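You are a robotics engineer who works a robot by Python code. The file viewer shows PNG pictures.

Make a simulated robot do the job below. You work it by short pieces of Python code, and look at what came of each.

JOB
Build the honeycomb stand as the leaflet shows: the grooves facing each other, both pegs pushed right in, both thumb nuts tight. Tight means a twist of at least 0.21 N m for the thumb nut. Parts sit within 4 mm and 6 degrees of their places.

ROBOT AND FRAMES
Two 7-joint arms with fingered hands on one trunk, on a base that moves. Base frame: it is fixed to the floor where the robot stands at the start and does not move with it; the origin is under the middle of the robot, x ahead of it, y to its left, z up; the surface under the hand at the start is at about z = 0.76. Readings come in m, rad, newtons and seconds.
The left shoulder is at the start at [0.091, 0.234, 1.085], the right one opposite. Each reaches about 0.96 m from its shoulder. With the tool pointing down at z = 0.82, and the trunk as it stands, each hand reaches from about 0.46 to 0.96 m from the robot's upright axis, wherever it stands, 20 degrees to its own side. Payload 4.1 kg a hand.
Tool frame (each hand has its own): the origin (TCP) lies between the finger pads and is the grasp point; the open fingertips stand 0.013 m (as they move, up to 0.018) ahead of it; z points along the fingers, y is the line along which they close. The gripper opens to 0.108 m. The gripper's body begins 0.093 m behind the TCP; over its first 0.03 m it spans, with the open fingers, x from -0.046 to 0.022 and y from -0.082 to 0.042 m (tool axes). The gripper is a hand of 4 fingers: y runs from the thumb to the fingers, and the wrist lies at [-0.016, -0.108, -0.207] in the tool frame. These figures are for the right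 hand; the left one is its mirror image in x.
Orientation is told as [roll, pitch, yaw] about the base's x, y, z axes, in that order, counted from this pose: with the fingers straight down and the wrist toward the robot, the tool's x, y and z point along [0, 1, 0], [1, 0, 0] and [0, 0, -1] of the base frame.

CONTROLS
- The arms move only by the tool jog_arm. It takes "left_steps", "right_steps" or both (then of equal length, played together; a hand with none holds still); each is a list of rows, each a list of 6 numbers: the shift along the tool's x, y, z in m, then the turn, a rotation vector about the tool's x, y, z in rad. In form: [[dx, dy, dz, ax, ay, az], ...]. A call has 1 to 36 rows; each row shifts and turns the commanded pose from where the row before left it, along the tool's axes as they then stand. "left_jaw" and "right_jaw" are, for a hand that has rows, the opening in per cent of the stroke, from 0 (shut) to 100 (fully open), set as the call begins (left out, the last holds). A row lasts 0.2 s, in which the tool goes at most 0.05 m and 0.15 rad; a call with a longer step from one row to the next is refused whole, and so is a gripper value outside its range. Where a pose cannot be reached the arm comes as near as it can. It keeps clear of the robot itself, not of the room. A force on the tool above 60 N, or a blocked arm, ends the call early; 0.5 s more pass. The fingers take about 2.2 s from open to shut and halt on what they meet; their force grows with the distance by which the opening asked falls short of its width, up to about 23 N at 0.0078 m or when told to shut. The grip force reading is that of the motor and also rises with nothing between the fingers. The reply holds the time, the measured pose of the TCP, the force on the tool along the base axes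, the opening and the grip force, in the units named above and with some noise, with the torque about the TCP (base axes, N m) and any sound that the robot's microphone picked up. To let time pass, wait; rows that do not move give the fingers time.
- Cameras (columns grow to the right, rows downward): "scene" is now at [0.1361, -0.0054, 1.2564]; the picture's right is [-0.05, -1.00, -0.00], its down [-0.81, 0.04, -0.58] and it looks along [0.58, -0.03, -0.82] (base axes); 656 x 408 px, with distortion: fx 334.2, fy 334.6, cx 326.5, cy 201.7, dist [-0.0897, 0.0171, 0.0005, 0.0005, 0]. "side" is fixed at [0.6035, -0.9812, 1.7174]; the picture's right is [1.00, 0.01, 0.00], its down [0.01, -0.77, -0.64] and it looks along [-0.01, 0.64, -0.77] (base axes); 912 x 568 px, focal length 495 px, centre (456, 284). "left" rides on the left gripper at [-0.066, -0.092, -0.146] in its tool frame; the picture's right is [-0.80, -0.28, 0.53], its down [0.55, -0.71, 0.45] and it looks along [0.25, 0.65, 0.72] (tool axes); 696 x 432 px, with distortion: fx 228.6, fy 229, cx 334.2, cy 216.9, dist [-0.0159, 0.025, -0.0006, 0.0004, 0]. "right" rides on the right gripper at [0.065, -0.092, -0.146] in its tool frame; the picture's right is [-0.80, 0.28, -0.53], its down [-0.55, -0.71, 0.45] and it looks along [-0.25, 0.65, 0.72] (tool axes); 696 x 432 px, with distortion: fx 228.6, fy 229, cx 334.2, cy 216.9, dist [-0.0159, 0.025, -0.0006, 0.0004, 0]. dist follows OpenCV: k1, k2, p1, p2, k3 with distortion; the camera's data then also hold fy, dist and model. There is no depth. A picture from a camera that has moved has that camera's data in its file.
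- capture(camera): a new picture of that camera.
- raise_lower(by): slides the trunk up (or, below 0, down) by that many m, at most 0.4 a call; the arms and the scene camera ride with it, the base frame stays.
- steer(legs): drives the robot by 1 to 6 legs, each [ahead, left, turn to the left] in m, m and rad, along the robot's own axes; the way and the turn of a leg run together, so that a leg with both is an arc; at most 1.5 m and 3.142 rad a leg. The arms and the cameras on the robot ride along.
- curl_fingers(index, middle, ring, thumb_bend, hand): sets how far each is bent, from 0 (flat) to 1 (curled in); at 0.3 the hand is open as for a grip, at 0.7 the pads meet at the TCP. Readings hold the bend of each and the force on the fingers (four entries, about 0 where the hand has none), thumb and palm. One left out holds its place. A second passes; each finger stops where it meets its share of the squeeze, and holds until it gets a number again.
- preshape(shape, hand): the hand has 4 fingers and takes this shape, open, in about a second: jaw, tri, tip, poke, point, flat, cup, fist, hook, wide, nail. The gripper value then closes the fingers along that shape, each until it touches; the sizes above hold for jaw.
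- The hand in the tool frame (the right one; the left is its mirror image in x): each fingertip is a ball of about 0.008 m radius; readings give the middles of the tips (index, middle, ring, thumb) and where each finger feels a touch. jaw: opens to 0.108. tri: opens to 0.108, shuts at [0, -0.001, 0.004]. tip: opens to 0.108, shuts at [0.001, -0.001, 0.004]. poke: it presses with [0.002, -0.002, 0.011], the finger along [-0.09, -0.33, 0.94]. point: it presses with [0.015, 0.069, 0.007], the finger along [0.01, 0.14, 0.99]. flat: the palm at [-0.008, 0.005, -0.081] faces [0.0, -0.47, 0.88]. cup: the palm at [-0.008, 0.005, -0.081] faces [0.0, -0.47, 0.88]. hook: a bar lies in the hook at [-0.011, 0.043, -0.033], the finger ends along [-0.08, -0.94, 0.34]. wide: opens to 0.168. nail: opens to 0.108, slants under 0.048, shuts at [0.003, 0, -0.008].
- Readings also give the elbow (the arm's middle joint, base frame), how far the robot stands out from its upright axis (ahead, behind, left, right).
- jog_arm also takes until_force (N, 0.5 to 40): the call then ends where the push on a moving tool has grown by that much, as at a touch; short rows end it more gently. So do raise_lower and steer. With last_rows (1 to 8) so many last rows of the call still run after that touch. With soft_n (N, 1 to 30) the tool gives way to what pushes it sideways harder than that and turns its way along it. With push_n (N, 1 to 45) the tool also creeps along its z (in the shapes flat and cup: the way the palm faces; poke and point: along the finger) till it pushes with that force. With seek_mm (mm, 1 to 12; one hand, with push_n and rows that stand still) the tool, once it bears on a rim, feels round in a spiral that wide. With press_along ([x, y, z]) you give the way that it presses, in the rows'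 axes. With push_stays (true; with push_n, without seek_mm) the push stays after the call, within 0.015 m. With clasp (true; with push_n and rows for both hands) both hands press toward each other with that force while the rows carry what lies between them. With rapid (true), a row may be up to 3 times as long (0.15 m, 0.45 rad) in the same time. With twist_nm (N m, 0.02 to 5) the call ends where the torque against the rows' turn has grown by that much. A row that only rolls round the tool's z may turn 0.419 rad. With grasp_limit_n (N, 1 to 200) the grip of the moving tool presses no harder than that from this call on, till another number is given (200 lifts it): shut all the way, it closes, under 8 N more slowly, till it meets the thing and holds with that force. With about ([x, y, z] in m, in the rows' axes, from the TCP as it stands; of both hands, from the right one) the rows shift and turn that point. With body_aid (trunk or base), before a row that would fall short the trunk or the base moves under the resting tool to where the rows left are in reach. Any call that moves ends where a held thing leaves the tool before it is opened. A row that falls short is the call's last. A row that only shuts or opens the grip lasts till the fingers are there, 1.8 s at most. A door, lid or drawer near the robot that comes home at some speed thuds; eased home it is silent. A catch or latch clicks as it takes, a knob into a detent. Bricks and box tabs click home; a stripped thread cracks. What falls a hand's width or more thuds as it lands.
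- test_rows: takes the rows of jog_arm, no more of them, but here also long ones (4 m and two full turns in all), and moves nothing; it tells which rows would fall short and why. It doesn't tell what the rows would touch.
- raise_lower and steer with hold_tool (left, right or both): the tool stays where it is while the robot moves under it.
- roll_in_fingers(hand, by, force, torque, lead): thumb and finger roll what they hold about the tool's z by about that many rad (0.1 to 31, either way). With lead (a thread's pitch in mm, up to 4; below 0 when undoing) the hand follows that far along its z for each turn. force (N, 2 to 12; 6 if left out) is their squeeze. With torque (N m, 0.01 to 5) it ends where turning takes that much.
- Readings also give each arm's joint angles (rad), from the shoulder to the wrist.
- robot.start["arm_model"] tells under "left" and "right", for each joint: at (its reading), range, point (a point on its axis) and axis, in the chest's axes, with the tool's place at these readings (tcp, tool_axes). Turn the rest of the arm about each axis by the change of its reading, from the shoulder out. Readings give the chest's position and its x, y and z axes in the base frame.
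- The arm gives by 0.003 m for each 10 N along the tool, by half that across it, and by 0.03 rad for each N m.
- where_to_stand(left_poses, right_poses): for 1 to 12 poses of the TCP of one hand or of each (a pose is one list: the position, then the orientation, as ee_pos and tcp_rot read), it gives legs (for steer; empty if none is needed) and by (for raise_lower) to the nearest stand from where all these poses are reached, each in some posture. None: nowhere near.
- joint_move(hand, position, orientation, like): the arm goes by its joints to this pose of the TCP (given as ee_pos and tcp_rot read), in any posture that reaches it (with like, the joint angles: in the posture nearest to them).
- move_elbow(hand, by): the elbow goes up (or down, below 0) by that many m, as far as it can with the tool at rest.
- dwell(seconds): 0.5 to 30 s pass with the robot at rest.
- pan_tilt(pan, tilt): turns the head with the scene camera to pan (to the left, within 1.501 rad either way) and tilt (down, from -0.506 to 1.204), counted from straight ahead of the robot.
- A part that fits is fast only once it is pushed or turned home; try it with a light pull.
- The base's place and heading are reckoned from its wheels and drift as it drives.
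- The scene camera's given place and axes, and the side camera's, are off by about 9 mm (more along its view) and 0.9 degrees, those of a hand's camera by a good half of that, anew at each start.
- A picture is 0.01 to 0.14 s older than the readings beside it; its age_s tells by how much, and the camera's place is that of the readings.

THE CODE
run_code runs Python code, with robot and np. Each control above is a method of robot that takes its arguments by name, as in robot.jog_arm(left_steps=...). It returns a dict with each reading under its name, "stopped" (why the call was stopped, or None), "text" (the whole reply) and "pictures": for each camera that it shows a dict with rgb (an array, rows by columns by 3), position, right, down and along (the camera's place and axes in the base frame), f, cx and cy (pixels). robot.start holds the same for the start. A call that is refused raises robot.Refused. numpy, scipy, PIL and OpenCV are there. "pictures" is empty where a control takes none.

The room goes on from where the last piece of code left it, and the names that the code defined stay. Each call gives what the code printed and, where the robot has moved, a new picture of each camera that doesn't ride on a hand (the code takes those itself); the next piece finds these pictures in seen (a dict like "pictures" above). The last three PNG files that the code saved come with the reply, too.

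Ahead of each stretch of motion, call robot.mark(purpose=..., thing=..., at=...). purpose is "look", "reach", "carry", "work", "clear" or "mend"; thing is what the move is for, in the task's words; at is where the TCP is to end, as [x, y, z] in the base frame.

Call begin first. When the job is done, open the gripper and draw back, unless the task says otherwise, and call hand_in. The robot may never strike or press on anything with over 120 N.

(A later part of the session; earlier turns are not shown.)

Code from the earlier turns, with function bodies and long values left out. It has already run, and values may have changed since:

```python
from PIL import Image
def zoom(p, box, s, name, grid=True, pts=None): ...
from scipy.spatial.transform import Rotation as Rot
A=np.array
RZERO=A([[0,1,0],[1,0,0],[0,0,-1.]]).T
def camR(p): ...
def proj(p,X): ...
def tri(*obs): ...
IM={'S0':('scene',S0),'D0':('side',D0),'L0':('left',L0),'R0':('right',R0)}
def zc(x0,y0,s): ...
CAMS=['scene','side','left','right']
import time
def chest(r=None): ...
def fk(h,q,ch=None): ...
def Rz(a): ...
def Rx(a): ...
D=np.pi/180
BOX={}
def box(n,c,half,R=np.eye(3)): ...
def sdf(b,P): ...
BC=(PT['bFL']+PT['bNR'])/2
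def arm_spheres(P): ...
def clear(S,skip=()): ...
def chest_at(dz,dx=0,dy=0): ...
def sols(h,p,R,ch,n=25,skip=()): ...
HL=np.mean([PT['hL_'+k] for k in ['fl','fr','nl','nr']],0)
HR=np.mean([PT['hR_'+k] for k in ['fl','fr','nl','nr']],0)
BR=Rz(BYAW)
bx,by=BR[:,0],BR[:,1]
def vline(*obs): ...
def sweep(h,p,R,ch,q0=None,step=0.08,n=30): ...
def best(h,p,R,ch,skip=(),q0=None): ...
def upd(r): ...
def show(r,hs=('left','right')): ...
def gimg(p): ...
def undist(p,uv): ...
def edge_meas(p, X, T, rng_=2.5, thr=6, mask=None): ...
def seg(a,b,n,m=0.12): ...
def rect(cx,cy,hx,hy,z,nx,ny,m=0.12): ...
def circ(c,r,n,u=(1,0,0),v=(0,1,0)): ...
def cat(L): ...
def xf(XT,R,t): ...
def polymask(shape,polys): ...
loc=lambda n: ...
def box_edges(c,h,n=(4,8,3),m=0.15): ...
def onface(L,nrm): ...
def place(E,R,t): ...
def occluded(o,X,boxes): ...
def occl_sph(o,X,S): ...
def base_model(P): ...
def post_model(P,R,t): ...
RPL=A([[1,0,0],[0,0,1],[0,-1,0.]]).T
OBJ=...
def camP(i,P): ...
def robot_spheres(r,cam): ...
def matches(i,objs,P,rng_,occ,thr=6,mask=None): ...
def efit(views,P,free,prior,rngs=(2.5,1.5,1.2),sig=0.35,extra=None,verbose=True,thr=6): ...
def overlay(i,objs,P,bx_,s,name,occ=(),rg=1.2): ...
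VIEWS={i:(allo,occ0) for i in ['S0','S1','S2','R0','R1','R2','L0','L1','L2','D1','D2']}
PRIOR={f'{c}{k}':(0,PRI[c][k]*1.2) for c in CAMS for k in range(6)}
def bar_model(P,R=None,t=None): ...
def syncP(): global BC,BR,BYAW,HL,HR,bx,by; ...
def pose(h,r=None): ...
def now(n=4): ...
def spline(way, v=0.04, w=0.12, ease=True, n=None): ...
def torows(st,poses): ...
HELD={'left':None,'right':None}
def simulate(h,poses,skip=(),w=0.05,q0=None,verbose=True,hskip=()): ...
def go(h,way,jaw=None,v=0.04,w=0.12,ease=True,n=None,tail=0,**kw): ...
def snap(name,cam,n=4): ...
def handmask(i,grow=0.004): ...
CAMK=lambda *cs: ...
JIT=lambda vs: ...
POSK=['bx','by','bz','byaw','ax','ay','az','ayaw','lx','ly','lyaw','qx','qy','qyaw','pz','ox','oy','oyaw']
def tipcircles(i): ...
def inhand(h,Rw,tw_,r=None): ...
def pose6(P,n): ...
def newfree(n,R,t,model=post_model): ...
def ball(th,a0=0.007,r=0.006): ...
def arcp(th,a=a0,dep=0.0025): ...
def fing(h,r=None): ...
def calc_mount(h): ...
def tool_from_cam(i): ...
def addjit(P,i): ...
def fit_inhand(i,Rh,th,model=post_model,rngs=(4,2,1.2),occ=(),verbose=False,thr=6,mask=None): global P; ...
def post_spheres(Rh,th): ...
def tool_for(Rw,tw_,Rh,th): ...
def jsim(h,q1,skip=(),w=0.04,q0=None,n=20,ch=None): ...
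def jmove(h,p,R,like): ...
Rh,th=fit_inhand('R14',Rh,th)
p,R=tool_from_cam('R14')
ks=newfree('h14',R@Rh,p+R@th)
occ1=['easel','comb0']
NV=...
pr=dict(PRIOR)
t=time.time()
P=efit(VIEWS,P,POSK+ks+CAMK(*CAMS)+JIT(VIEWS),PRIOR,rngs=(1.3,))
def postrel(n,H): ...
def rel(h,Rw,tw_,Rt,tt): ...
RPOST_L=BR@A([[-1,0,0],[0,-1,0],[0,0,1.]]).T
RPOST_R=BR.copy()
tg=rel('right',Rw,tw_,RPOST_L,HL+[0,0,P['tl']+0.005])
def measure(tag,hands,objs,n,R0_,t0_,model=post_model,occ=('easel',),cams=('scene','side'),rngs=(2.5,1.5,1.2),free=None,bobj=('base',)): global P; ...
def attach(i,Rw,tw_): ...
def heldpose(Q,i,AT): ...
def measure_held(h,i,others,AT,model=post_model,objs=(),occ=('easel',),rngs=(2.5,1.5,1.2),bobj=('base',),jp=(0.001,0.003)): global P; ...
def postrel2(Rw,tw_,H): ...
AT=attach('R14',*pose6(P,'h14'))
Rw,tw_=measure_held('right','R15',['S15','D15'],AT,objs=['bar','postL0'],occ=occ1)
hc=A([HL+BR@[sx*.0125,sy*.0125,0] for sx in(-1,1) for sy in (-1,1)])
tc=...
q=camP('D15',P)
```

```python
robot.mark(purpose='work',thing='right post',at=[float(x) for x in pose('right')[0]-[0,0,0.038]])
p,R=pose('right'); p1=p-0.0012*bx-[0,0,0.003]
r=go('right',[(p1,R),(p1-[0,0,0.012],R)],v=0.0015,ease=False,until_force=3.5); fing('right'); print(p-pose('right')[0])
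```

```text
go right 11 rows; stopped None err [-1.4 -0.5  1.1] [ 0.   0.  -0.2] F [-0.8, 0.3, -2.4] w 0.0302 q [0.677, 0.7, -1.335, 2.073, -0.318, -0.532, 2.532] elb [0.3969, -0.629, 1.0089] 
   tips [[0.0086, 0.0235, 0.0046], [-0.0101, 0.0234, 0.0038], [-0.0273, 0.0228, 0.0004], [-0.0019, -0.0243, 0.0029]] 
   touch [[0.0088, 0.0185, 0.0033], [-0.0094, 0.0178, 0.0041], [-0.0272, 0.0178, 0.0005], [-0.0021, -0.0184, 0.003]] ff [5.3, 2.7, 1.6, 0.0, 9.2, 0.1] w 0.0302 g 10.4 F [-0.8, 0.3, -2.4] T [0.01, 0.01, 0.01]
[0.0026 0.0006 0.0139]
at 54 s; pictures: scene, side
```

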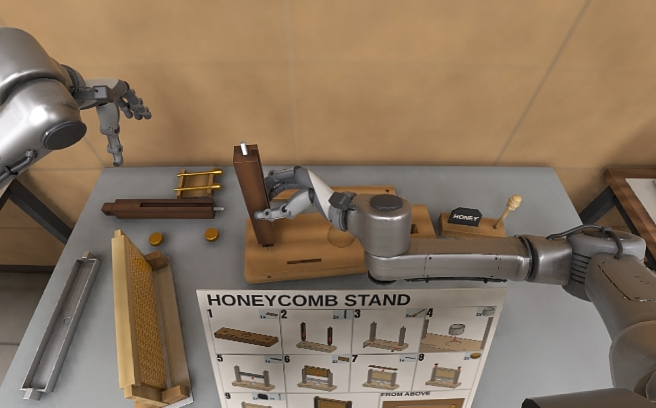

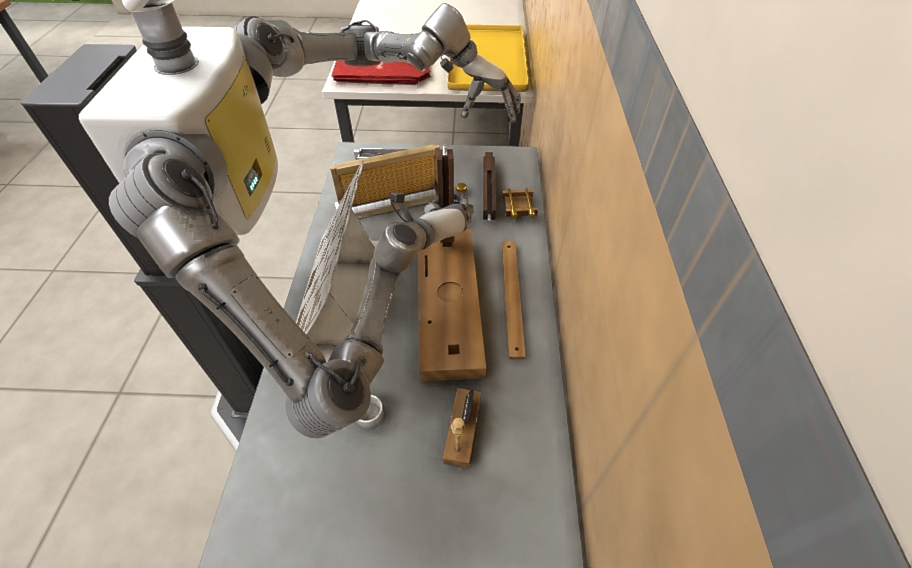

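```python
p,R=pose('right')
r=go('right',[(p+0.0005*bx-[0,0,0.03],R)],v=0.003,ease=False,until_force=6); fing('right'); print(p-pose('right')[0])
snap('R16','right'); snap('S16','scene',6); snap('D16','side',6)
ks=newfree('pL',RPOST_L,HL); V={'R16':(['base','pL'],occ1,handmask('R16')),'S16':(['base','bar','pL'],occ1),'D16':(['base','bar','pL'],occ1)}
P=efit(V,P,ks+JIT(V),PRIOR,rngs=(3,1.5,1.2)); postrel('pL',HL)
overlay('R16',['base','pL'],P,(330,290,470,400),8,'a.png')
```

```text
go right 11 rows; stopped stopped in row 10 (right hand): the force on the tool changed by as much as was asked; the commanded pose now lies on the row's line, as far along as the tool got err [-0.1 -2.2  6.6] [0. 0. 0.] F [1.2, 0.3, 1.3] w 0.031 q [0.62, 0.675, -1.314, 2.019, -0.349, -0.483, 2.512] elb [0.3822, -0.6261, 0.9909] 
   tips [[0.0085, 0.023, 0.0036], [-0.0101, 0.0234, 0.0038], [-0.0269, 0.0238, 0.0001], [-0.0012, -0.0243, 0.0031]] 
   touch [[0.0085, 0.0182, 0.0041], [-0.0109, 0.0182, 0.0041], [-0.027, 0.0177, 0.0001], [-0.0018, -0.0185, 0.0024]] ff [5.2, 2.3, 1.5, 0.1, 8.9, 0.0] w 0.031 g 9.8 F [1.2, 0.3, 1.3] T [0.02, 0.01, -0.02]
[-0.0004  0.0022  0.0234]
{'R16': (56, 0.19), 'S16': (127, 0.11), 'D16': (185, 0.15)}
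pL_x=0.5693(0.2) pL_y=-0.0904(0.2) pL_z=0.8121(0.3) pL_a=0.0058(1.3) pL_b=-0.0041(1.1) pL_c=0.0018(4.5)
tenon end rel. to hole (base axes) mm [  0.02  -0.29 -31.66] axis deg [-0.26 -0.32] yaw 0.1
at 57 s; pictures: scene, side, a.png
```

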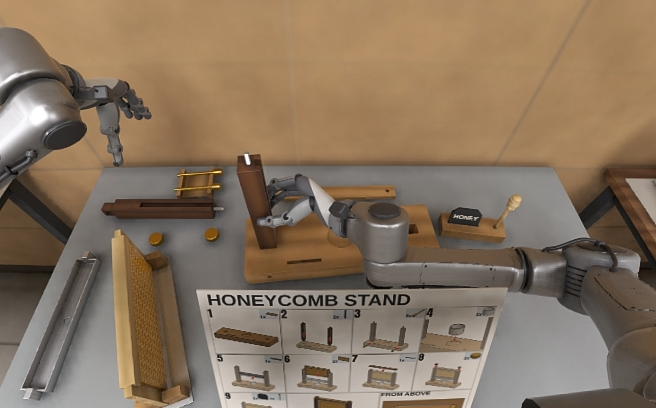

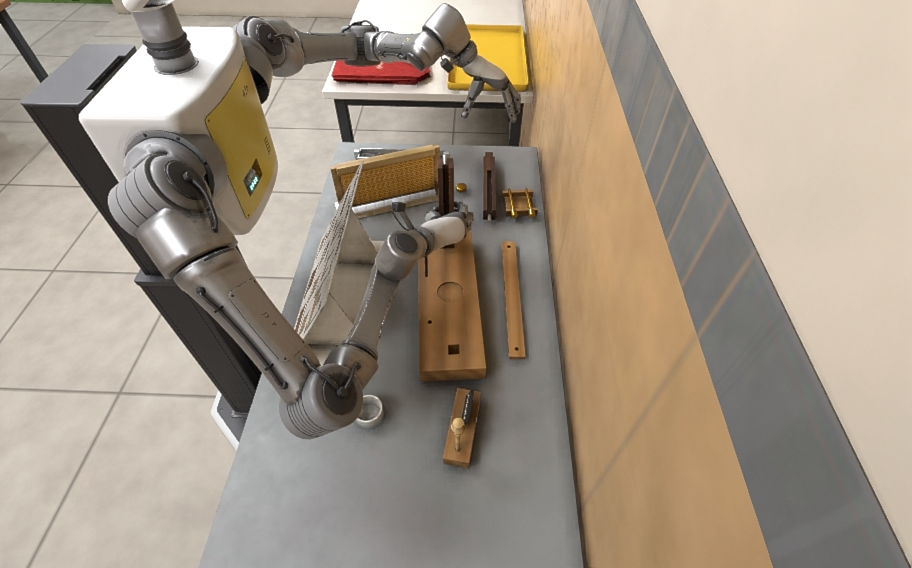

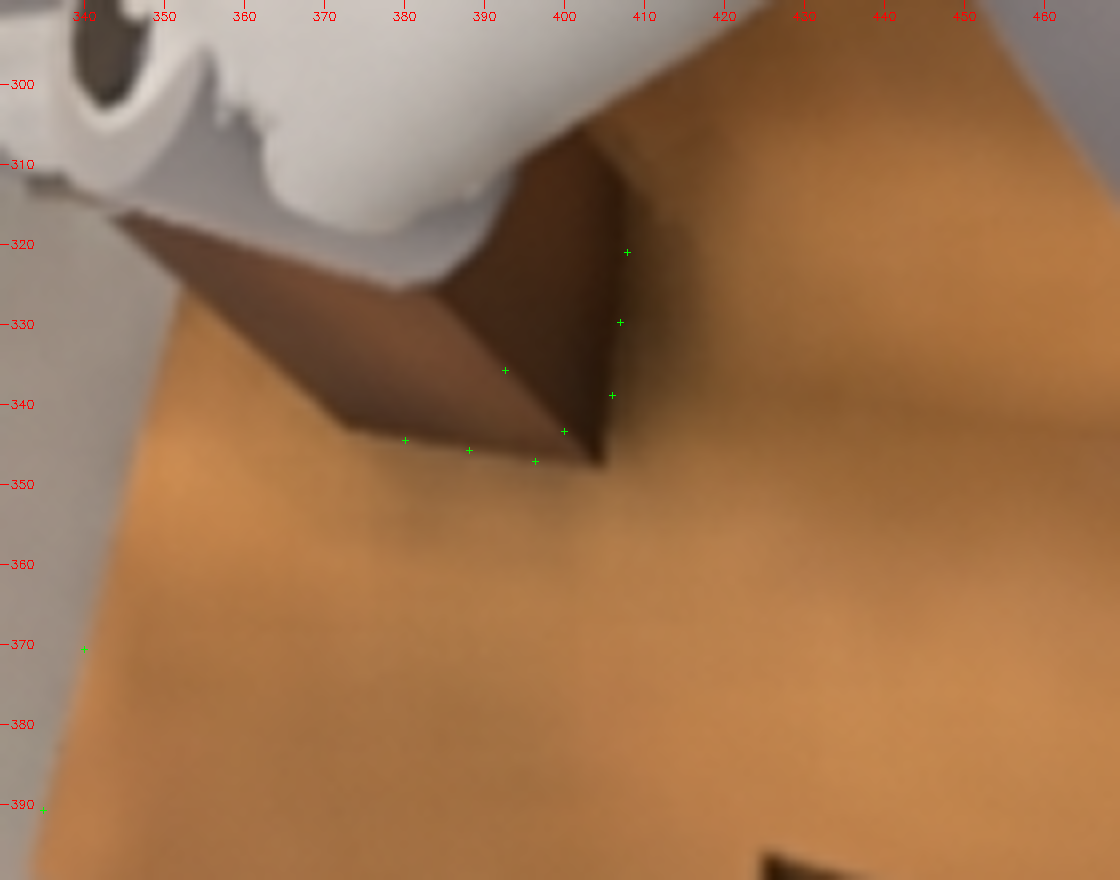

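```python
HELD['right']=None
box('base',BC-[0,0,0.025],[0.07,0.21,0.025],BR)
box('postL',HL+[0,0,0.125],[0.018,0.018,0.125],BR); box('studL',HL+[0,0,0.262],[0.003,0.003,0.013],BR)
for k in ['easel','efoot','gus1','gus2','comb0','combst','tray0','pegrest','postL0','bar0','cup0']:
    BOX[k]=(BOX[k][0]+[-0.002,-0.003,0.002],BOX[k][1],BOX[k][2])
p,R=pose('right'); Rw_=Rz(45*D)@RZERO; pw_=A([0.49,-0.66,0.96])
way=[(p+[0.005,-0.05,0.025],R),(p+[0.04,-0.22,0.09],Rx(-25*D)@R),(A([0.56,-0.55,1.02]),Rz(25*D)@Rx(15*D)@RZERO),(pw_,Rw_)]
simulate('right',spline([(p,R)]+way),w=0.06,hskip=('postL',))
RL0=Rz(P['lyaw'])@RPL; tL0=A([P['lx'],P['ly'],P['pz']])
for tl in [22,26]:
    RgL=Rz(P['lyaw'])@Rx(tl*D)@RZERO; pgL=tL0+RL0@[0,0.003,0.122]
    qg=simulate('left',spline([pose('left'),(pgL+[0,-0.01,0.06],RgL),(pgL,RgL)]),w=0.048,hskip=('postL0',))
    RhL,thL=RgL.T@RL0,RgL.T@(tL0-pgL); pe,Re=tool_for(RPOST_R,HR,RhL,thL)
    for dz in [0.172,0.23]:
        ch=chest_at(dz,0.079,-0.189)
        for seed in ([0.88,0.36,-1.48,1.89,-0.17,-0.99,2.5],[1.2,0.3,-1.9,1.8,2.6,1.1,0.1]):
            for qq in sweep('left',pe,Re,ch,seed)[::2]:
                Pj=fk('left',qq,ch)[2]; c=clear(arm_spheres(Pj),('postL0',))
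                if c[0]>0.0: print(tl,dz,'    ',np.round(qq,2),np.round(Pj[3],2),c)
```

```text
right rows 18 arm (0.038, 'easel', 1) hand (0.065, 'dipper0', 16) held (9,) bad [] marg 0.0 q [ 2.12  2.09 -2.57  2.24  1.83 -0.56 -0.57] elb [ 0.124 -0.796  1.327]
left rows 9 arm (0.015, 'comb0', 8) hand (0.005, 'table', 8) held (9,) bad [] marg 0.29 q [ 0.38  0.88 -0.84  1.82  0.13 -1.25  0.86] elb [0.301 0.319 1.005]
22 0.172      [ 0.96  0.39 -1.62  1.8  -0.48 -0.86  2.98] [0.48 0.12 1.04] (0.029, 'postL')
22 0.23      [ 0.77  0.34 -1.53  1.64 -0.62 -0.71  2.94] [0.43 0.11 1.04] (0.043, 'easel')
22 0.23      [ 0.63  0.3  -1.38  1.65 -0.57 -0.65  2.71] [0.39 0.11 1.  ] (0.006, 'comb0')
22 0.23      [ 1.46  0.21 -1.96  1.82  2.85  1.1   0.3 ] [ 0.55 -0.    1.25] (0.027, 'postL')
22 0.23      [ 1.32  0.29 -1.8   1.82  2.84  1.02  0.1 ] [0.54 0.04 1.21] (0.012, 'postL')
22 0.23      [ 1.17  0.34 -1.64  1.82  2.84  0.94 -0.12] [0.52 0.08 1.16] (0.005, 'postL')
left rows 9 arm (0.011, 'comb0', 8) hand (0.005, 'table', 8) held (9,) bad [] marg 0.29 q [ 0.41  0.87 -0.9   1.81  0.08 -1.3   0.87] elb [0.31  0.316 1.007]
26 0.172      [ 1.02  0.39 -1.65  1.83 -0.38 -0.91  2.93] [0.49 0.11 1.06] (0.021, 'postL')
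26 0.172      [ 0.86  0.37 -1.5   1.84 -0.35 -0.88  2.71] [0.46 0.11 1.01] (0.017, 'comb0')
26 0.23      [ 0.91  0.36 -1.66  1.68 -0.51 -0.82  2.99] [0.47 0.11 1.08] (0.033, 'postL')
26 0.23      [ 0.76  0.33 -1.5   1.69 -0.49 -0.76  2.76] [0.43 0.11 1.03] (0.038, 'easel')
26 0.23      [ 0.62  0.29 -1.36  1.69 -0.44 -0.72  2.53] [0.39 0.1  1.  ] (0.004, 'comb0')
at 57 s; pictures: none, as the robot has not moved
```

```python
def table(h,p,R,seed,skip=(),ch=None,step=2,mn=-1):
    ch=ch or chest(); out=sweep(h,A(p),R,ch,seed)
    for qq in out[::step]:
        Pj=fk(h,qq,ch)[2]; c=clear(arm_spheres(Pj),skip)
        if c[0]>mn: print('    ',np.round(qq,2),np.round(Pj[3],2),c)
    return out
p,R=pose('right'); b1=(p+[0.005,-0.055,0.03],R)
q1=simulate('right',spline([(p,R),b1]),w=0.06,hskip=('postL',))
o=table('right',pw_,Rw_,[0.6,1.1,-1.2,2.1,0.2,-0.9,0.9],mn=0.03)
qw=min(o,key=lambda q:np.abs(q-q1).sum()); print(qw); tr=jsim('right',qw,q0=q1,w=0.06); print(tr[::3])
qw=min(o,key=lambda q:abs(q[2]+1.4)); print(qw); tr=jsim('right',qw,q0=q1,w=0.06); print(tr[::3])
zoom(IM['S2'][1],(40,235,220,408),6,'a.png'); zoom(IM['D1'][1],(320,135,470,230),9,'b.png'); zoom(IM['S14'][1],(0,220,210,408),5,'c.png')
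```

```text
right rows 4 arm (0.038, 'easel', 2) hand (0.093, 'base', 0) held (9,) bad [] marg 0.4 q [ 0.63  0.84 -1.27  2.11 -0.3  -0.41  2.54] elb [ 0.37  -0.673  1.032]
     [ 2.07  2.07 -2.52  2.24  1.85 -0.54 -0.58] [ 0.13 -0.8   1.33] (0.272, 'dipper0')
     [ 1.84  2.04 -2.31  2.25  1.9  -0.49 -0.61] [ 0.14 -0.79  1.35] (0.272, 'dipper0')
     [ 1.61  2.02 -2.1   2.26  1.95 -0.46 -0.63] [ 0.14 -0.79  1.36] (0.272, 'dipper0')
     [ 1.38  2.01 -1.88  2.26  1.99 -0.44 -0.65] [ 0.15 -0.79  1.36] (0.272, 'dipper0')
     [ 1.16  2.   -1.65  2.26  2.03 -0.42 -0.67] [ 0.15 -0.79  1.37] (0.272, 'dipper0')
     [ 0.93  2.   -1.43  2.26  2.08 -0.41 -0.69] [ 0.15 -0.79  1.37] (0.272, 'dipper0')
     [ 0.71  2.   -1.21  2.25  2.12 -0.39 -0.72] [ 0.16 -0.79  1.38] (0.272, 'dipper0')
     [ 0.49  2.01 -0.99  2.24  2.17 -0.38 -0.75] [ 0.16 -0.78  1.38] (0.272, 'dipper0')
     [ 0.27  2.02 -0.77  2.23  2.23 -0.36 -0.79] [ 0.17 -0.78  1.39] (0.272, 'dipper0')
     [ 0.05  2.04 -0.56  2.21  2.32 -0.35 -0.85] [ 0.17 -0.78  1.4 ] (0.272, 'dipper0')
     [-0.15  2.07 -0.38  2.18  2.45 -0.33 -0.95] [ 0.18 -0.77  1.41] (0.272, 'dipper0')
     [-0.3   2.12 -0.25  2.14  2.62 -0.32 -1.1 ] [ 0.2  -0.76  1.42] (0.272, 'dipper0')
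     [-0.41  2.17 -0.16  2.1   2.83 -0.32 -1.29] [ 0.21 -0.75  1.43] (0.272, 'dipper0')
[ 0.7113  2.0008 -1.2072  2.2529  2.1205 -0.3914 -0.7155]
jsim arm (0.039, 'easel', 0) hand (-0.001, 'dipper0', 15) held (9,)
[[ 0.5743 -0.1504  0.9628]
 [ 0.6015 -0.2444  0.9133]
 [ 0.6076 -0.3458  0.8834]
 [ 0.5951 -0.4442  0.8746]
 [ 0.5688 -0.5306  0.8847]
 [ 0.5351 -0.5993  0.9099]
 [ 0.5006 -0.648   0.9461]]
[ 0.9346  1.9986 -1.4299  2.2592  2.0751 -0.4055 -0.6908]
jsim arm (0.039, 'easel', 0) hand (0.0, 'dipper0', 15) held (9,)
[[ 0.5743 -0.1504  0.9628]
 [ 0.5994 -0.239   0.9137]
 [ 0.6076 -0.3386  0.8849]
 [ 0.5982 -0.4383  0.8775]
 [ 0.5738 -0.5274  0.8888]
 [ 0.5395 -0.5985  0.9137]
 [ 0.502  -0.6481  0.9474]]
at 57 s; pictures: a.png, b.png, c.png
```

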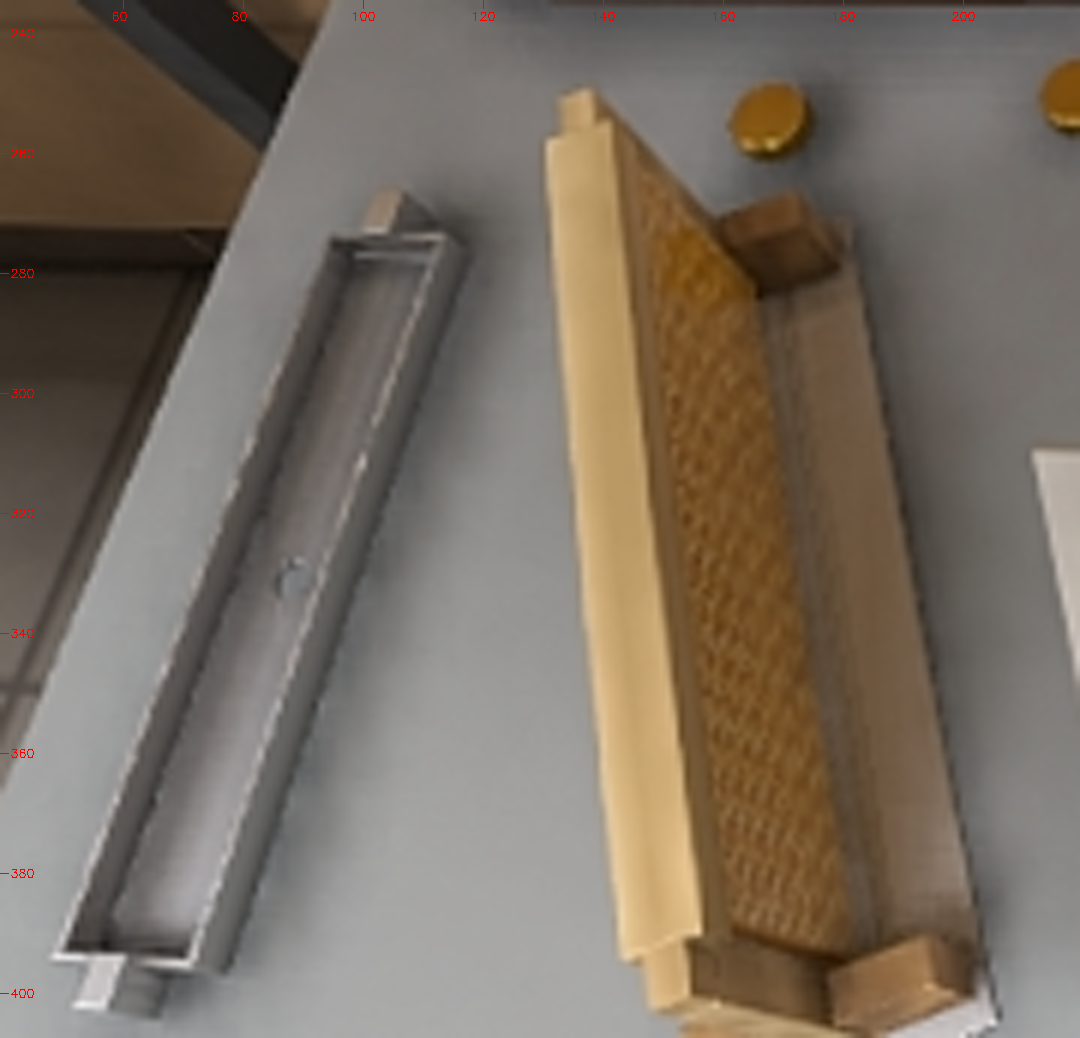

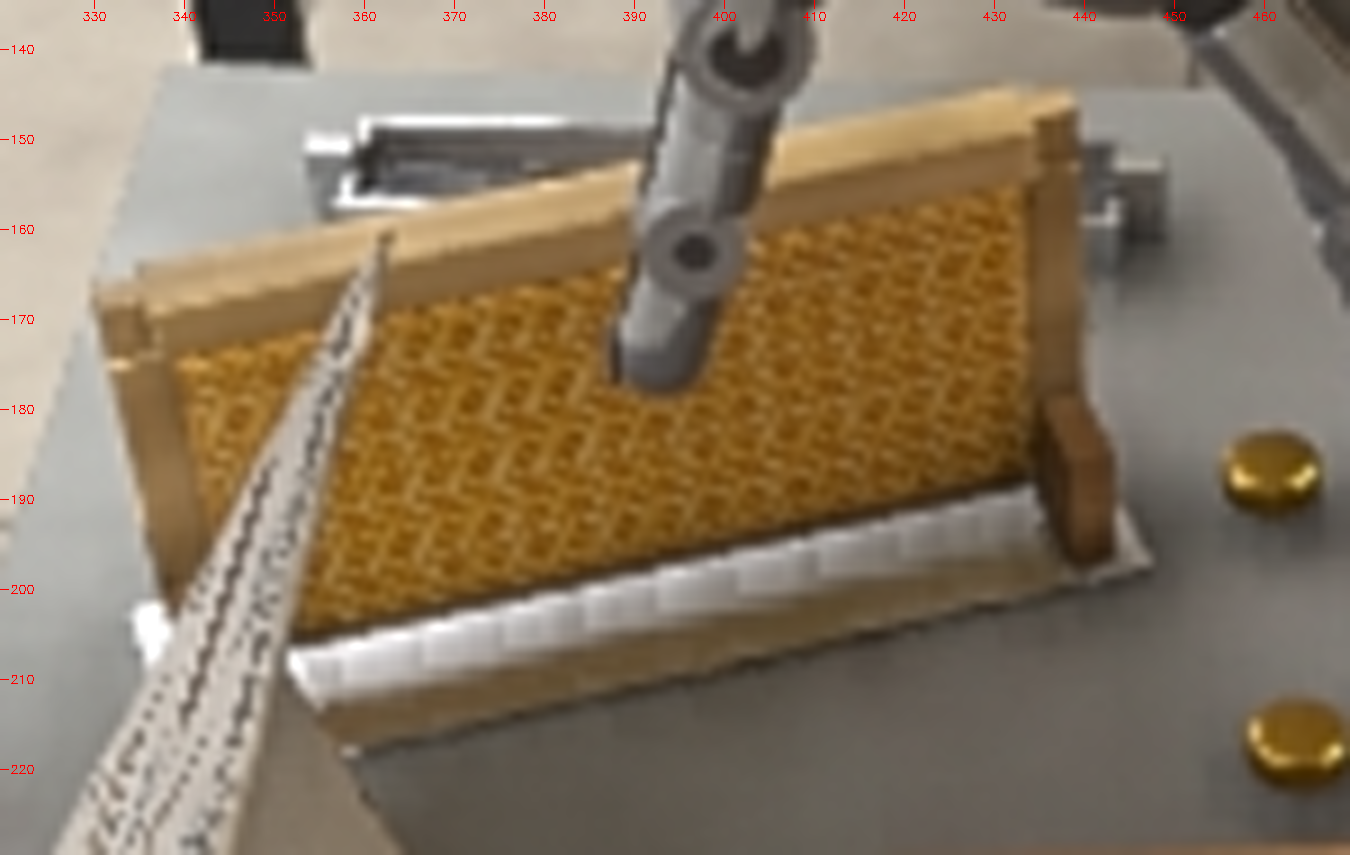

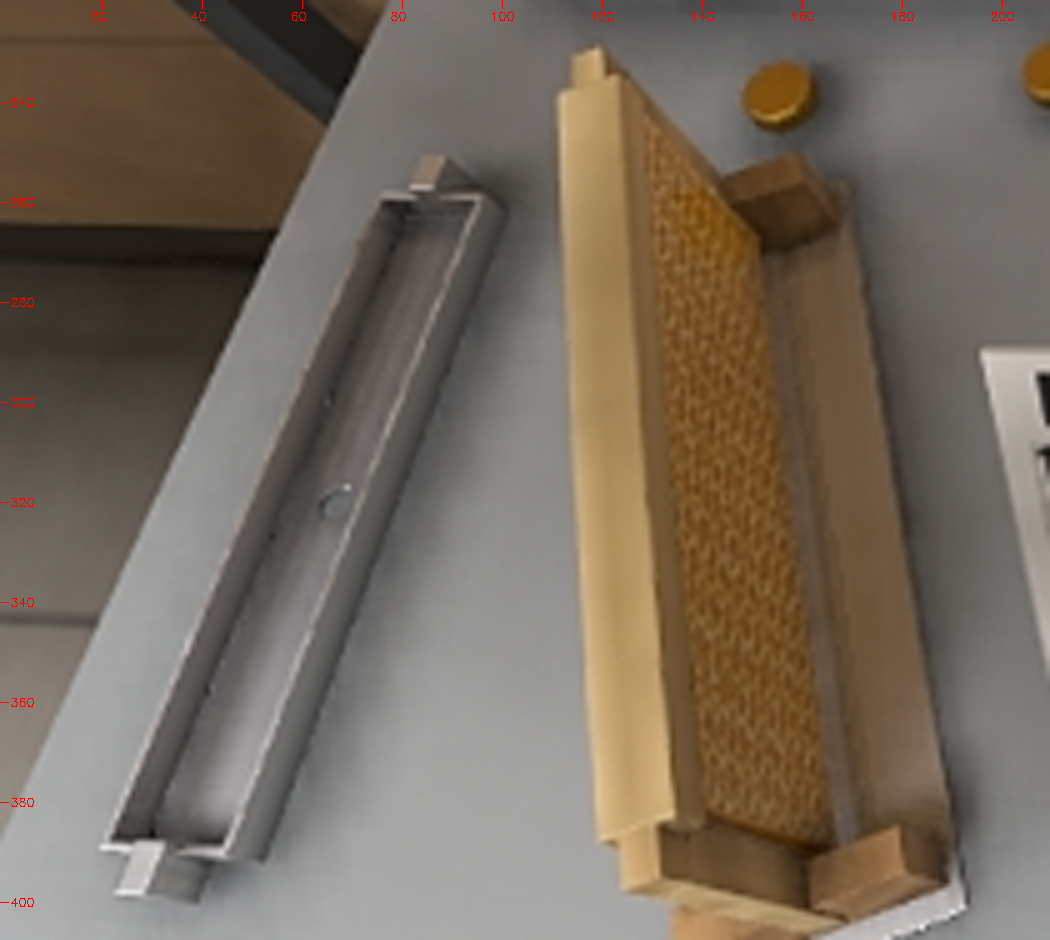

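```python
s2,s14,d1,s0=camP('S2',P),camP('S14',P),camP('D1',P),camP('S0',P)
f2=zc(40,235,6); f14=zc(0,220,5); fd=zc(320,135,9); f0=zc(60,85,4)
cb={'farL':((546,141),(559,94),(521,218)),'farR':((611,121),(620,75),(581,203)),'nearR':((700,935),(670,820),(742,803)),'nearL':((620,961),(598,840),(667,831)),'tabfar':((577,92),(586,49),(544,183)),'tabnear':((671,1010),(640,888),(718,867))}
CB={}
for k,v in cb.items():
    CB[k],e=tri((s2,f2(*v[0])),(s14,f14(*v[1])),(s0,f0(*v[2]))); print(k,CB[k],e)
tr_={'farL':((331,238),(381,196),(289,395)),'farR':((447,233),(485,193),(386,390)),'nearR':((194,968),(228,857),(192,948)),'nearL':((53,957),(102,847),(69,942)),'tabfar':((388,193),(432,157),(340,356)),'tabnear':((91,1008),(132,894),(106,977))}
TR={}
for k,v in tr_.items():
    TR[k],e=tri((s2,f2(*v[0])),(s14,f14(*v[1])),(s0,f0(*v[2]))); print(k,TR[k],e)
for yw in [20,45,70]:
    print('cup yaw',yw); o=table('right',[0.423,-0.544,0.785],Rz(yw*D)@RZERO,[0.6,1.1,-1.2,2.1,0.2,-0.9,0.9],step=5,mn=0.02)
print('wait'); o=table('right',[0.52,-0.66,1.0],Rz(15*D)@RZERO,[0.6,1.1,-1.2,2.1,0.2,-0.9,0.9],step=4)
```

```text
farL [0.5219 0.1896 0.9167] [array([0., 0.]), array([-0. , -0.1]), array([0., 0.])]
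farR [0.5286 0.167  0.9179] [array([0.3, 0. ]), array([-0. ,  0.1]), array([-0.4, -0.2])]
nearR [0.2749 0.074  0.9214] [array([-0.3,  0. ]), array([ 0. , -0.3]), array([0.5, 0.4])]
nearL [0.2689 0.0959 0.9182] [array([ 0.1, -0.2]), array([-0.1,  0.3]), array([-0.1, -0.1])]
tabfar [0.54   0.1834 0.9185] [array([-0.2, -0.1]), array([0.2, 0.1]), array([ 0., -0.])]
tabnear [0.2568 0.0791 0.9197] [array([-0.5, -0.3]), array([ 0. , -0.1]), array([0.7, 0.6])]
farL [0.5487 0.356  0.7809] [array([ 0. , -0.2]), array([0.1, 0.3]), array([-0.1, -0.1])]
farR [0.5511 0.3073 0.7792] [array([-0.1, -0.1]), array([0. , 0.1]), array([ 0., -0.])]
nearR [0.2776 0.3128 0.781 ] [array([-0.3,  0.1]), array([ 0.1, -0.2]), array([0.2, 0. ])]
nearL [0.28   0.3648 0.7804] [array([0.2, 0.2]), array([ 0.1, -0.1]), array([-0.3, -0.1])]
tabfar [0.5623 0.3288 0.7933] [array([0.1, 0. ]), array([0.2, 0.1]), array([-0.3, -0.2])]
tabnear [0.2638 0.337  0.7912] [array([0.1, 0.2]), array([ 0.1, -0.2]), array([-0.2, -0. ])]
cup yaw 20
     [ 1.2   1.46 -2.55  2.17 -0.86 -0.7   2.36] [ 0.32 -0.78  1.27] (0.088, 'easel')
     [ 0.75  1.57 -2.01  2.21 -0.7  -0.59  2.05] [ 0.25 -0.8   1.24] (0.088, 'easel')
     [ 0.29  1.57 -1.47  2.25 -0.5  -0.55  1.76] [ 0.2  -0.81  1.22] (0.088, 'easel')
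     [-0.12  1.48 -0.98  2.29 -0.23 -0.56  1.38] [ 0.14 -0.81  1.18] (0.088, 'easel')
     [-0.39  1.27 -0.59  2.34  0.1  -0.66  0.89] [ 0.08 -0.79  1.12] (0.088, 'easel')
     [-0.5   0.93 -0.28  2.39  0.4  -0.88  0.37] [ 0.01 -0.72  1.03] (0.088, 'easel')
     [-0.48  0.49 -0.    2.42  0.55 -1.22 -0.1 ] [-0.01 -0.6   0.93] (0.088, 'easel')
     [-0.33  0.03  0.29  2.42  0.52 -1.58 -0.53] [ 0.05 -0.45  0.87] (0.067, 'easel')
cup yaw 45
     [ 1.28  1.48 -2.47  2.   -1.48 -0.32  2.69] [ 0.32 -0.78  1.29] (0.122, 'easel')
     [ 0.82  1.6  -1.88  2.02 -1.46 -0.1   2.56] [ 0.25 -0.8   1.26] (0.123, 'easel')
     [ 0.5   1.61 -1.57  2.05 -1.07 -0.07  2.1 ] [ 0.22 -0.81  1.24] (0.122, 'easel')
     [ 0.31  1.6  -1.41  2.12 -0.57 -0.13  1.54] [ 0.2  -0.81  1.23] (0.122, 'easel')
     [ 0.09  1.57 -1.18  2.21 -0.09 -0.21  1.  ] [ 0.17 -0.81  1.21] (0.122, 'easel')
     [-0.15  1.5  -0.85  2.29  0.37 -0.33  0.51] [ 0.14 -0.81  1.18] (0.122, 'easel')
     [-0.36  1.3  -0.47  2.34  0.74 -0.56  0.06] [ 0.09 -0.79  1.13] (0.122, 'easel')
     [-0.45  0.92 -0.12  2.36  0.94 -0.97 -0.31] [ 0.03 -0.73  1.02] (0.122, 'easel')
     [-0.38  0.44  0.17  2.36  0.93 -1.45 -0.61] [ 0.03 -0.59  0.91] (0.122, 'easel')
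     [-0.19  0.01  0.47  2.35  0.76 -1.88 -0.93] [ 0.1  -0.45  0.86] (0.039, 'easel')
cup yaw 70
     [-0.28  0.66  0.2   1.88 -1.82  1.47  1.87] [ 0.07 -0.67  0.95] (0.123, 'table')
     [-0.28  1.09 -0.18  1.87 -1.54  0.99  1.93] [ 0.1  -0.76  1.06] (0.146, 'easel')
     [-0.08  1.41 -0.65  1.9  -1.24  0.6   1.83] [ 0.16 -0.8   1.16] (0.146, 'easel')
     [ 0.26  1.55 -1.18  1.94 -0.92  0.36  1.59] [ 0.2  -0.81  1.21] (0.146, 'easel')
     [ 0.58  1.59 -1.64  2.01 -0.53  0.21  1.22] [ 0.23 -0.8   1.24] (0.146, 'easel')
     [ 0.8   1.6  -1.93  2.11 -0.03  0.1   0.73] [ 0.25 -0.8   1.25] (0.146, 'easel')
     [ 0.88  1.6  -2.    2.22  0.52  0.    0.19] [ 0.26 -0.8   1.26] (0.146, 'easel')
     [ 0.75  1.61 -1.77  2.29  1.05 -0.12 -0.29] [ 0.24 -0.8   1.26] (0.146, 'easel')
     [ 0.34  1.6  -1.22  2.3   1.29 -0.3  -0.53] [ 0.21 -0.81  1.23] (0.146, 'easel')
     [-0.1   1.46 -0.64  2.29  1.37 -0.55 -0.65] [ 0.15 -0.81  1.17] (0.146, 'easel')
     [-0.32  1.09 -0.18  2.27  1.34 -1.   -0.77] [ 0.08 -0.76  1.06] (0.146, 'easel')
     [-0.31  0.62  0.13  2.27  1.22 -1.53 -0.91] [ 0.06 -0.65  0.94] (0.139, 'table')
wait
     [ 2.11  2.14 -2.56  2.37  1.05 -0.59  0.54] [ 0.11 -0.8   1.32] (0.258, 'easel')
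     [ 1.64  2.07 -2.17  2.39  0.99 -0.46  0.65] [ 0.12 -0.79  1.35] (0.258, 'easel')
     [ 1.18  2.05 -1.75  2.39  0.94 -0.39  0.74] [ 0.13 -0.79  1.37] (0.258, 'easel')
     [ 0.72  2.06 -1.33  2.38  0.87 -0.31  0.85] [ 0.14 -0.78  1.39] (0.258, 'easel')
     [ 0.29  2.1  -0.97  2.34  0.7  -0.21  1.06] [ 0.15 -0.77  1.41] (0.258, 'easel')
     [ 0.04  2.14 -0.8   2.27  0.33 -0.09  1.44] [ 0.17 -0.76  1.43] (0.258, 'easel')
     [-0.03  2.15 -0.75  2.18 -0.1  -0.01  1.88] [ 0.17 -0.76  1.43] (0.258, 'easel')
     [-0.01  2.13 -0.73  2.09 -0.54  0.08  2.32] [ 0.17 -0.76  1.42] (0.258, 'easel')
     [ 0.18  2.08 -0.82  2.04 -0.95  0.2   2.71] [ 0.16 -0.77  1.41] (0.258, 'easel')
     [ 0.61  2.03 -1.17  2.03 -1.16  0.3   2.89] [ 0.15 -0.78  1.39] (0.258, 'easel')
     [ 1.07  2.02 -1.59  2.03 -1.27  0.36  2.95] [ 0.14 -0.79  1.37] (0.258, 'easel')
     [ 1.54  2.03 -2.02  2.02 -1.35  0.42  2.99] [ 0.14 -0.79  1.36] (0.258, 'easel')
at 57 s; pictures: none, as the robot has not moved
```

```python
p,R=pose('right'); Rw_=Rz(5*D)@RZERO; pw_=A([0.56,-0.66,1.0])
way=[(p+[0.005,-0.05,0.03],R),(p+[0.05,-0.2,0.1],Rx(-30*D)@R),(A([0.60,-0.5,1.03]),Rz(5*D)@Rx(10*D)@RZERO),(pw_,Rw_)]
simulate('right',spline([(p,R)]+way),w=0.06,hskip=('postL',))
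cyaw=np.arctan2(*(CB['tabfar']-CB['tabnear'])[[1,0]]); cc=(CB['tabfar']+CB['tabnear'])/2; print(cyaw/D,cc,np.linalg.norm(CB['tabfar']-CB['tabnear']))
box('comb0',[cc[0],cc[1],0.84],[0.152,0.012,0.08],Rz(cyaw)); box('combst',[cc[0],cc[1],0.78],[0.155,0.04,0.02],Rz(cyaw))
tc_=(TR['tabfar']+TR['tabnear'])/2; tyaw=np.arctan2(*(TR['tabfar']-TR['tabnear'])[[1,0]]); print(tc_,tyaw/D); box('tray0',[tc_[0],tc_[1],0.776],[0.15,0.026,0.016],Rz(tyaw))
TLL=26*D; RgL=Rz(P['lyaw'])@Rx(TLL)@RZERO; pgL=tL0+RL0@[0,0.0035,0.124]
print([np.round(pgL+RgL@t,3) for t in [[-0.009,0.024,0.004],[0.01,0.024,0.004],[0.028,0.024,0],[0,-0.024,0.003]]])
o=table('left',pgL,RgL,[0.41,0.87,-0.9,1.81,0.08,-1.3,0.87],skip=('postL0',),mn=0.0)
```

```text
right rows 18 arm (0.038, 'easel', 1) hand (0.078, 'dipper0', 17) held (9,) bad [] marg 0.09 q [ 1.76  1.95 -2.31  2.32  0.76 -0.53  1.04] elb [ 0.165 -0.794  1.355]
20.229649742026254 [0.3984 0.1312 0.9191] 0.3018054193780348
[0.4131 0.3329 0.7922] -1.585763202587437
[array([0.711, 0.175, 0.773]), array([0.711, 0.193, 0.782]), array([0.712, 0.207, 0.793]), array([0.663, 0.184, 0.778])]
     [ 1.51  0.9  -2.54  1.85  0.23 -0.95  2.06] [0.49 0.25 1.27] (0.035, 'comb0')
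     [ 1.38  0.99 -2.34  1.86  0.24 -1.02  1.88] [0.47 0.28 1.24] (0.035, 'comb0')
     [ 1.24  1.06 -2.12  1.86  0.24 -1.07  1.72] [0.45 0.31 1.21] (0.035, 'comb0')
     [ 1.08  1.09 -1.89  1.86  0.23 -1.12  1.57] [0.42 0.33 1.18] (0.035, 'comb0')
     [ 0.92  1.09 -1.66  1.86  0.21 -1.17  1.42] [0.4  0.34 1.15] (0.035, 'comb0')
     [ 0.76  1.07 -1.44  1.85  0.19 -1.21  1.27] [0.37 0.34 1.11] (0.035, 'comb0')
     [ 0.61  1.01 -1.21  1.84  0.16 -1.26  1.12] [0.35 0.34 1.07] (0.027, 'comb0')
     [ 0.47  0.93 -1.    1.82  0.11 -1.29  0.96] [0.32 0.33 1.03] (0.018, 'comb0')
     [ 0.36  0.81 -0.8   1.81  0.05 -1.32  0.78] [0.3  0.3  0.99] (0.004, 'comb0')
at 57 s; pictures: none, as the robot has not moved
```

```python
def go2(wl,wr,jl=None,jr=None,v=0.04,w=0.12,lead={'left':0,'right':0},**kw):
    rows={}
    for h,way in (('left',wl),('right',wr)):
        st=pose(h); rows[h]=[[0.]*6]*lead.get(h,0)+torows(st,spline([st]+list(way),v,w))
    n=max(len(x) for x in rows.values())
    for h,way in (('left',wl),('right',wr)):
        st=pose(h); k=lead.get(h,0); rows[h]=[[0.]*6]*k+torows(st,spline([st]+list(way),v,w,n=n-k))
    assert len(rows['left'])==len(rows['right'])<=36
    a=dict(left_steps=rows['left'],right_steps=rows['right'])
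    if jl is not None: a['left_jaw']=jl
    if jr is not None: a['right_jaw']=jr
    r=upd(robot.jog_arm(**a,**kw)); print('stopped',r['stopped'],r.get('sound',''))
    for h,way in (('left',wl),('right',wr)):
        p,R=pose(h); print('  go2',h,n,'err',np.round((p-way[-1][0])*1e3,1),np.round(Rot.from_matrix(R@way[-1][1].T).as_rotvec()/D,1),'F',r[h+'_force'],'w',r[h+'_gripper_width'],'q',r[h+'_joint angles'],'elb',r[h+'_elbow'])
    return r
p,R=pose('right'); wr=[(p+[0.004,-0.045,0.022],R),(p+[0.03,-0.13,0.075],Rx(-12*D)@R)]
preL=pgL+[0,-0.005,0.085]
q1=simulate('right',spline([(p,R)]+wr),w=0.06,hskip=('postL',)); simulate('left',spline([pose('left'),(preL,RgL)]))
pw_=A([0.60,-0.66,1.0]); o=sweep('right',pw_,Rw_,chest(),[0.6,1.4,-1.2,2.2,0.5,-0.7,0.9]); qw=min(o,key=lambda q:abs(q[2]+1.2)); print(qw); print(jsim('right',qw,q0=q1,w=0.06)[::3])
```

```text
right rows 6 arm (0.038, 'easel', 1) hand (0.094, 'base', 0) held (9,) bad [] marg 0.26 q [ 0.94  1.14 -1.45  2.25 -0.04 -0.44  2.49] elb [ 0.393 -0.727  1.171]
left rows 7 arm (0.077, 'comb0', 6) hand (0.057, 'postL0', 6) held (9,) bad [] marg 0.28 q [ 0.48  0.95 -0.83  2.    0.21 -1.47  0.83] elb [0.326 0.332 1.04 ]
[ 0.7537  1.8477 -1.1847  2.2427  0.9198 -0.5721  0.987 ]
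jsim arm (0.111, 'easel', 0) hand (0.061, 'dipper0', 15) held (9,)
[[ 0.5994 -0.2255  1.0077]
 [ 0.6263 -0.2933  0.9925]
 [ 0.6424 -0.3648  0.9816]
 [ 0.6479 -0.4375  0.9759]
 [ 0.6432 -0.5091  0.976 ]
 [ 0.6296 -0.5774  0.9823]
 [ 0.6084 -0.6404  0.9946]]
at 57 s; pictures: none, as the robot has not moved
```

```python
robot.mark(purpose='clear',thing='first post',at=[float(x) for x in pw_])
r=go2([(preL,RgL)],wr,jl=46,jr=58,v=0.03,lead={'right':3,'left':0})
assert not r['stopped']
r=jmove('right',pw_,Rw_,qw)
robot.mark(purpose='reach',thing='second post',at=[float(x) for x in pgL])
r=upd(robot.raise_lower(by=0.06,hold_tool='both')); show(r)
for c,i in [('left','L17'),('right','R17'),('scene','S17'),('side','D17')]: snap(i,c)
Image.fromarray(IM['L17'][1]['rgb']).save('a.png'); Image.fromarray(IM['R17'][1]['rgb']).save('b.png')
```

```text
stopped None 
  go2 left 11 err [-2.3 -0.8  0.7] [ 0.   0.2 -0.2] F [0.8, 1.3, -0.1] w 0.0494 q [0.469, 0.949, -0.819, 2.018, 0.209, -1.484, 0.819] elb [0.3182, 0.3307, 1.0394]
  go2 right 11 err [-0.1  1.4 -0.5] [ 0.2 -0.  -0.2] F [-0.7, 0.6, -0.5] w 0.0619 q [0.923, 1.133, -1.429, 2.271, -0.023, -0.466, 2.463] elb [0.3924, -0.7301, 1.1623]
  jmove right t 62.7 stopped None err [ 0.1 -0.4 -0.6] [0.3 0.1 0.2] q [0.815, 1.859, -1.25, 2.257, 0.909, -0.569, 1.0] elb [0.1941, -0.7989, 1.3424] 
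t 64.4 stopped None chest [0.0814, -0.1935, 1.2934] xyh [0.0773, -0.1915, 0.003]
left [0.6843 0.1753 0.8684] [26.   0.2 -1.7] F [-0.1, -0.7, 0.7] T [0.01, 0.01, 0.0] w 0.0494 g 0.1 q [0.428, 0.902, -0.876, 1.901, 0.12, -1.374, 0.855] elb [0.3148, 0.3211, 1.075]
right [ 0.6    -0.6602  0.9994] [0.4 0.1 5.2] F [0.5, 0.2, -0.8] T [-0.04, -0.02, 0.0] w 0.0619 g 0.1 q [0.613, 1.766, -1.178, 2.194, 0.688, -0.525, 1.127] elb [0.2107, -0.8072, 1.3634]
at 64 s; pictures: scene, side, a.png, b.png
```

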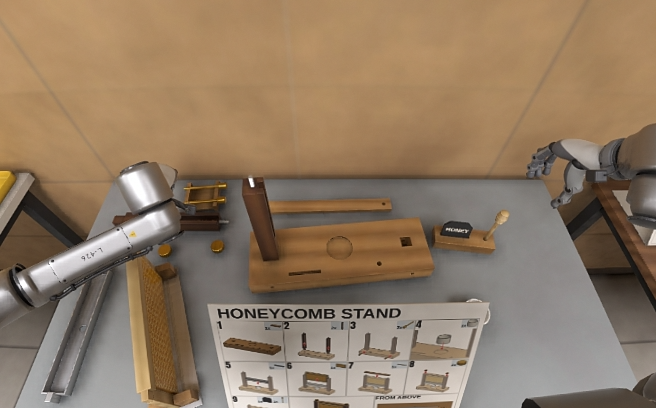

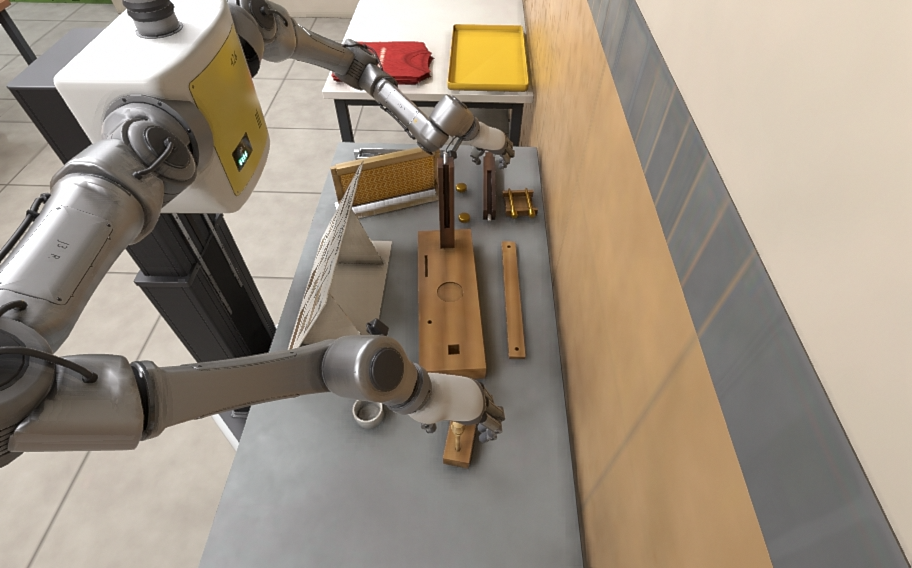

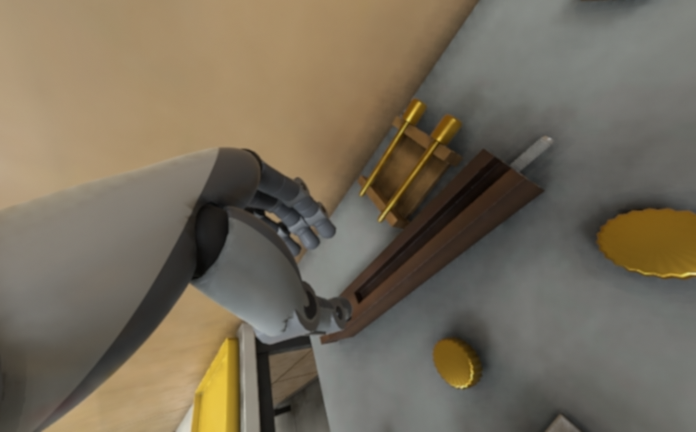

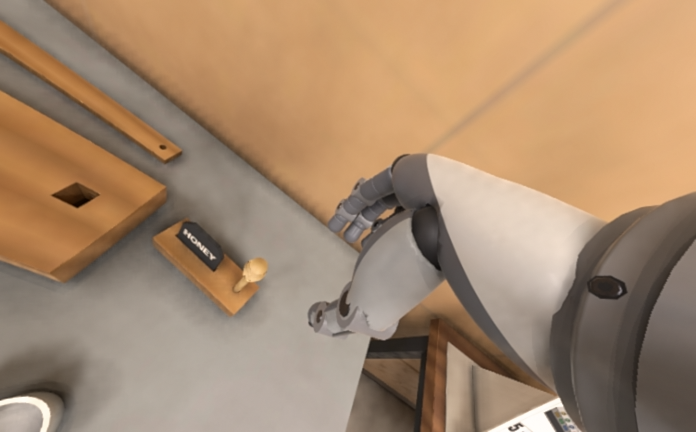

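```python
OBJ['postLs']=lambda Q:post_model(Q,Rz(Q['byaw'])@A([[-1,0,0],[0,-1,0],[0,0,1.]]).T,A([Q['bx'],Q['by'],Q['bz']])+Rz(Q['byaw'])@[Q['hx'],0.16,0])
NV={'L17':(['postL0'],occ1,handmask('L17')),'R17':(['base','bar'],occ1+['postL'],handmask('R17')),'S17':(['base','bar'],occ1+['postL'])}
pr=dict(PRIOR); pr.update({k:(0,0.003 if int(k[-1])<3 else 0.008) for k in JIT(NV)})
P=efit(NV,P,JIT(NV),pr,rngs=(5,2.5,1.5)); print(A([P[k] for k in JIT(NV)]).reshape(-1,6))
VIEWS.update(NV); VIEWS.pop('D2',None)
def recal(extra=()):
    global P
    t=time.time(); P=efit(VIEWS,P,POSK+list(extra)+CAMK(*CAMS)+JIT(VIEWS),PRIOR,rngs=(1.3,)); syncP(); print(time.time()-t)
recal([f'h14_{k}' for k in 'xyzabc']); print(A([P[k] for k in JIT(NV)]).reshape(-1,6))
RL0=Rz(P['lyaw'])@RPL; tL0=A([P['lx'],P['ly'],P['pz']])
RgL=Rz(P['lyaw'])@Rx(TLL)@RZERO; pgL=tL0+RL0@[0,0.004,0.124]; print(pgL)
simulate('left',spline([pose('left'),(pgL,RgL)]),w=0.048,hskip=('postL0',))
zoom(IM['L17'][1],(280,170,400,350),6,'a.png',pts=tipcircles('L17'))
```

```text
{'L17': (61, 0.09), 'R17': (75, 0.11), 'S17': (169, 0.11)}

[[-0.002  -0.0022  0.0014 -0.0089  0.0059  0.0069]
 [-0.001   0.0002  0.0017 -0.      0.0007  0.0012]
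 [ 0.0007  0.0006 -0.0004  0.0015 -0.0011  0.0003]]
{'S0': (290, 0.13), 'S1': (366, 0.11), 'S2': (374, 0.11), 'R0': (217, 0.09), 'R1': (246, 0.09), 'R2': (195, 0.14), 'L0': (123, 0.09), 'L2': (121, 0.08), 'D1': (280, 0.13), 'R3': (77, 0.15), 'R14': (66, 0.19), 'S14': (245, 0.14), 'D14': (303, 0.12), 'L14': (93, 0.1), 'L17': (61, 0.15), 'R17': (75, 0.1), 'S17': (169, 0.12)}
bx=0.5750(2.1) by=-0.2498(0.5) bz=0.8110(0.5) byaw=0.0697(1.1) ax=0.7322(2.1) ay=-0.2202(0.5) az=0.7707(0.5) ayaw=-0.0001(1.2) lx=0.6898(2.2) ly=0.3065(0.5) lyaw=-0.0255(1.2) qx=0.7382(2.1) qy=-0.7066(0.5) qyaw=-0.0053(1.2) pz=0.7770(0.5) ox=-0.0001(0.4) oy=-0.0002(0.6) oyaw=-0.0031(0.8) h14_x=0.5700(2.1) h14_y=-0.0899(0.5) h14_z=0.8843(0.5) h14_a=0.0027(1.3) h14_b=-0.0003(1.4) h14_c=0.0067(4.5) scene0=0.0027(0.8) scene1=-0.0074(1.9) scene2=-0.0240(1.2) scene3=0.0126(1.2) scene4=-0.0003(1.0) scene5=-0.0181(1.1) side0=-0.0020(2.4) side1=0.0016(1.1) side2=-0.0034(0.7) side3=0.0056(0.8) side4=-0.0005(1.1) side5=-0.0044(1.1) left0=0.0043(1.0) left1=-0.0004(1.5) left2=0.0060(1.5) left3=-0.0100(1.4) left4=0.0080(1.7) left5=0.0028(1.3) right0=0.0023(0.8) right1=-0.0013(1.5) right2=-0.0039(1.3) right3=-0.0038(1.1) right4=-0.0057(1.0) right5=-0.0007(1.0)
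26.769516229629517
[[-0.0003  0.     -0.0001 -0.0011 -0.0001  0.0008]
 [-0.0001 -0.0001  0.0005 -0.0006  0.0005  0.0002]
 [ 0.      0.     -0.0002  0.0006 -0.0001  0.0001]]
[0.6866 0.1825 0.781 ]
left rows 5 arm (0.022, 'comb0', 4) hand (0.005, 'table', 4) held (9,) bad [] marg 0.65 q [ 0.38  0.81 -0.94  1.66  0.   -1.18  0.91] elb [0.303 0.296 1.043]
at 64 s; pictures: a.png
```

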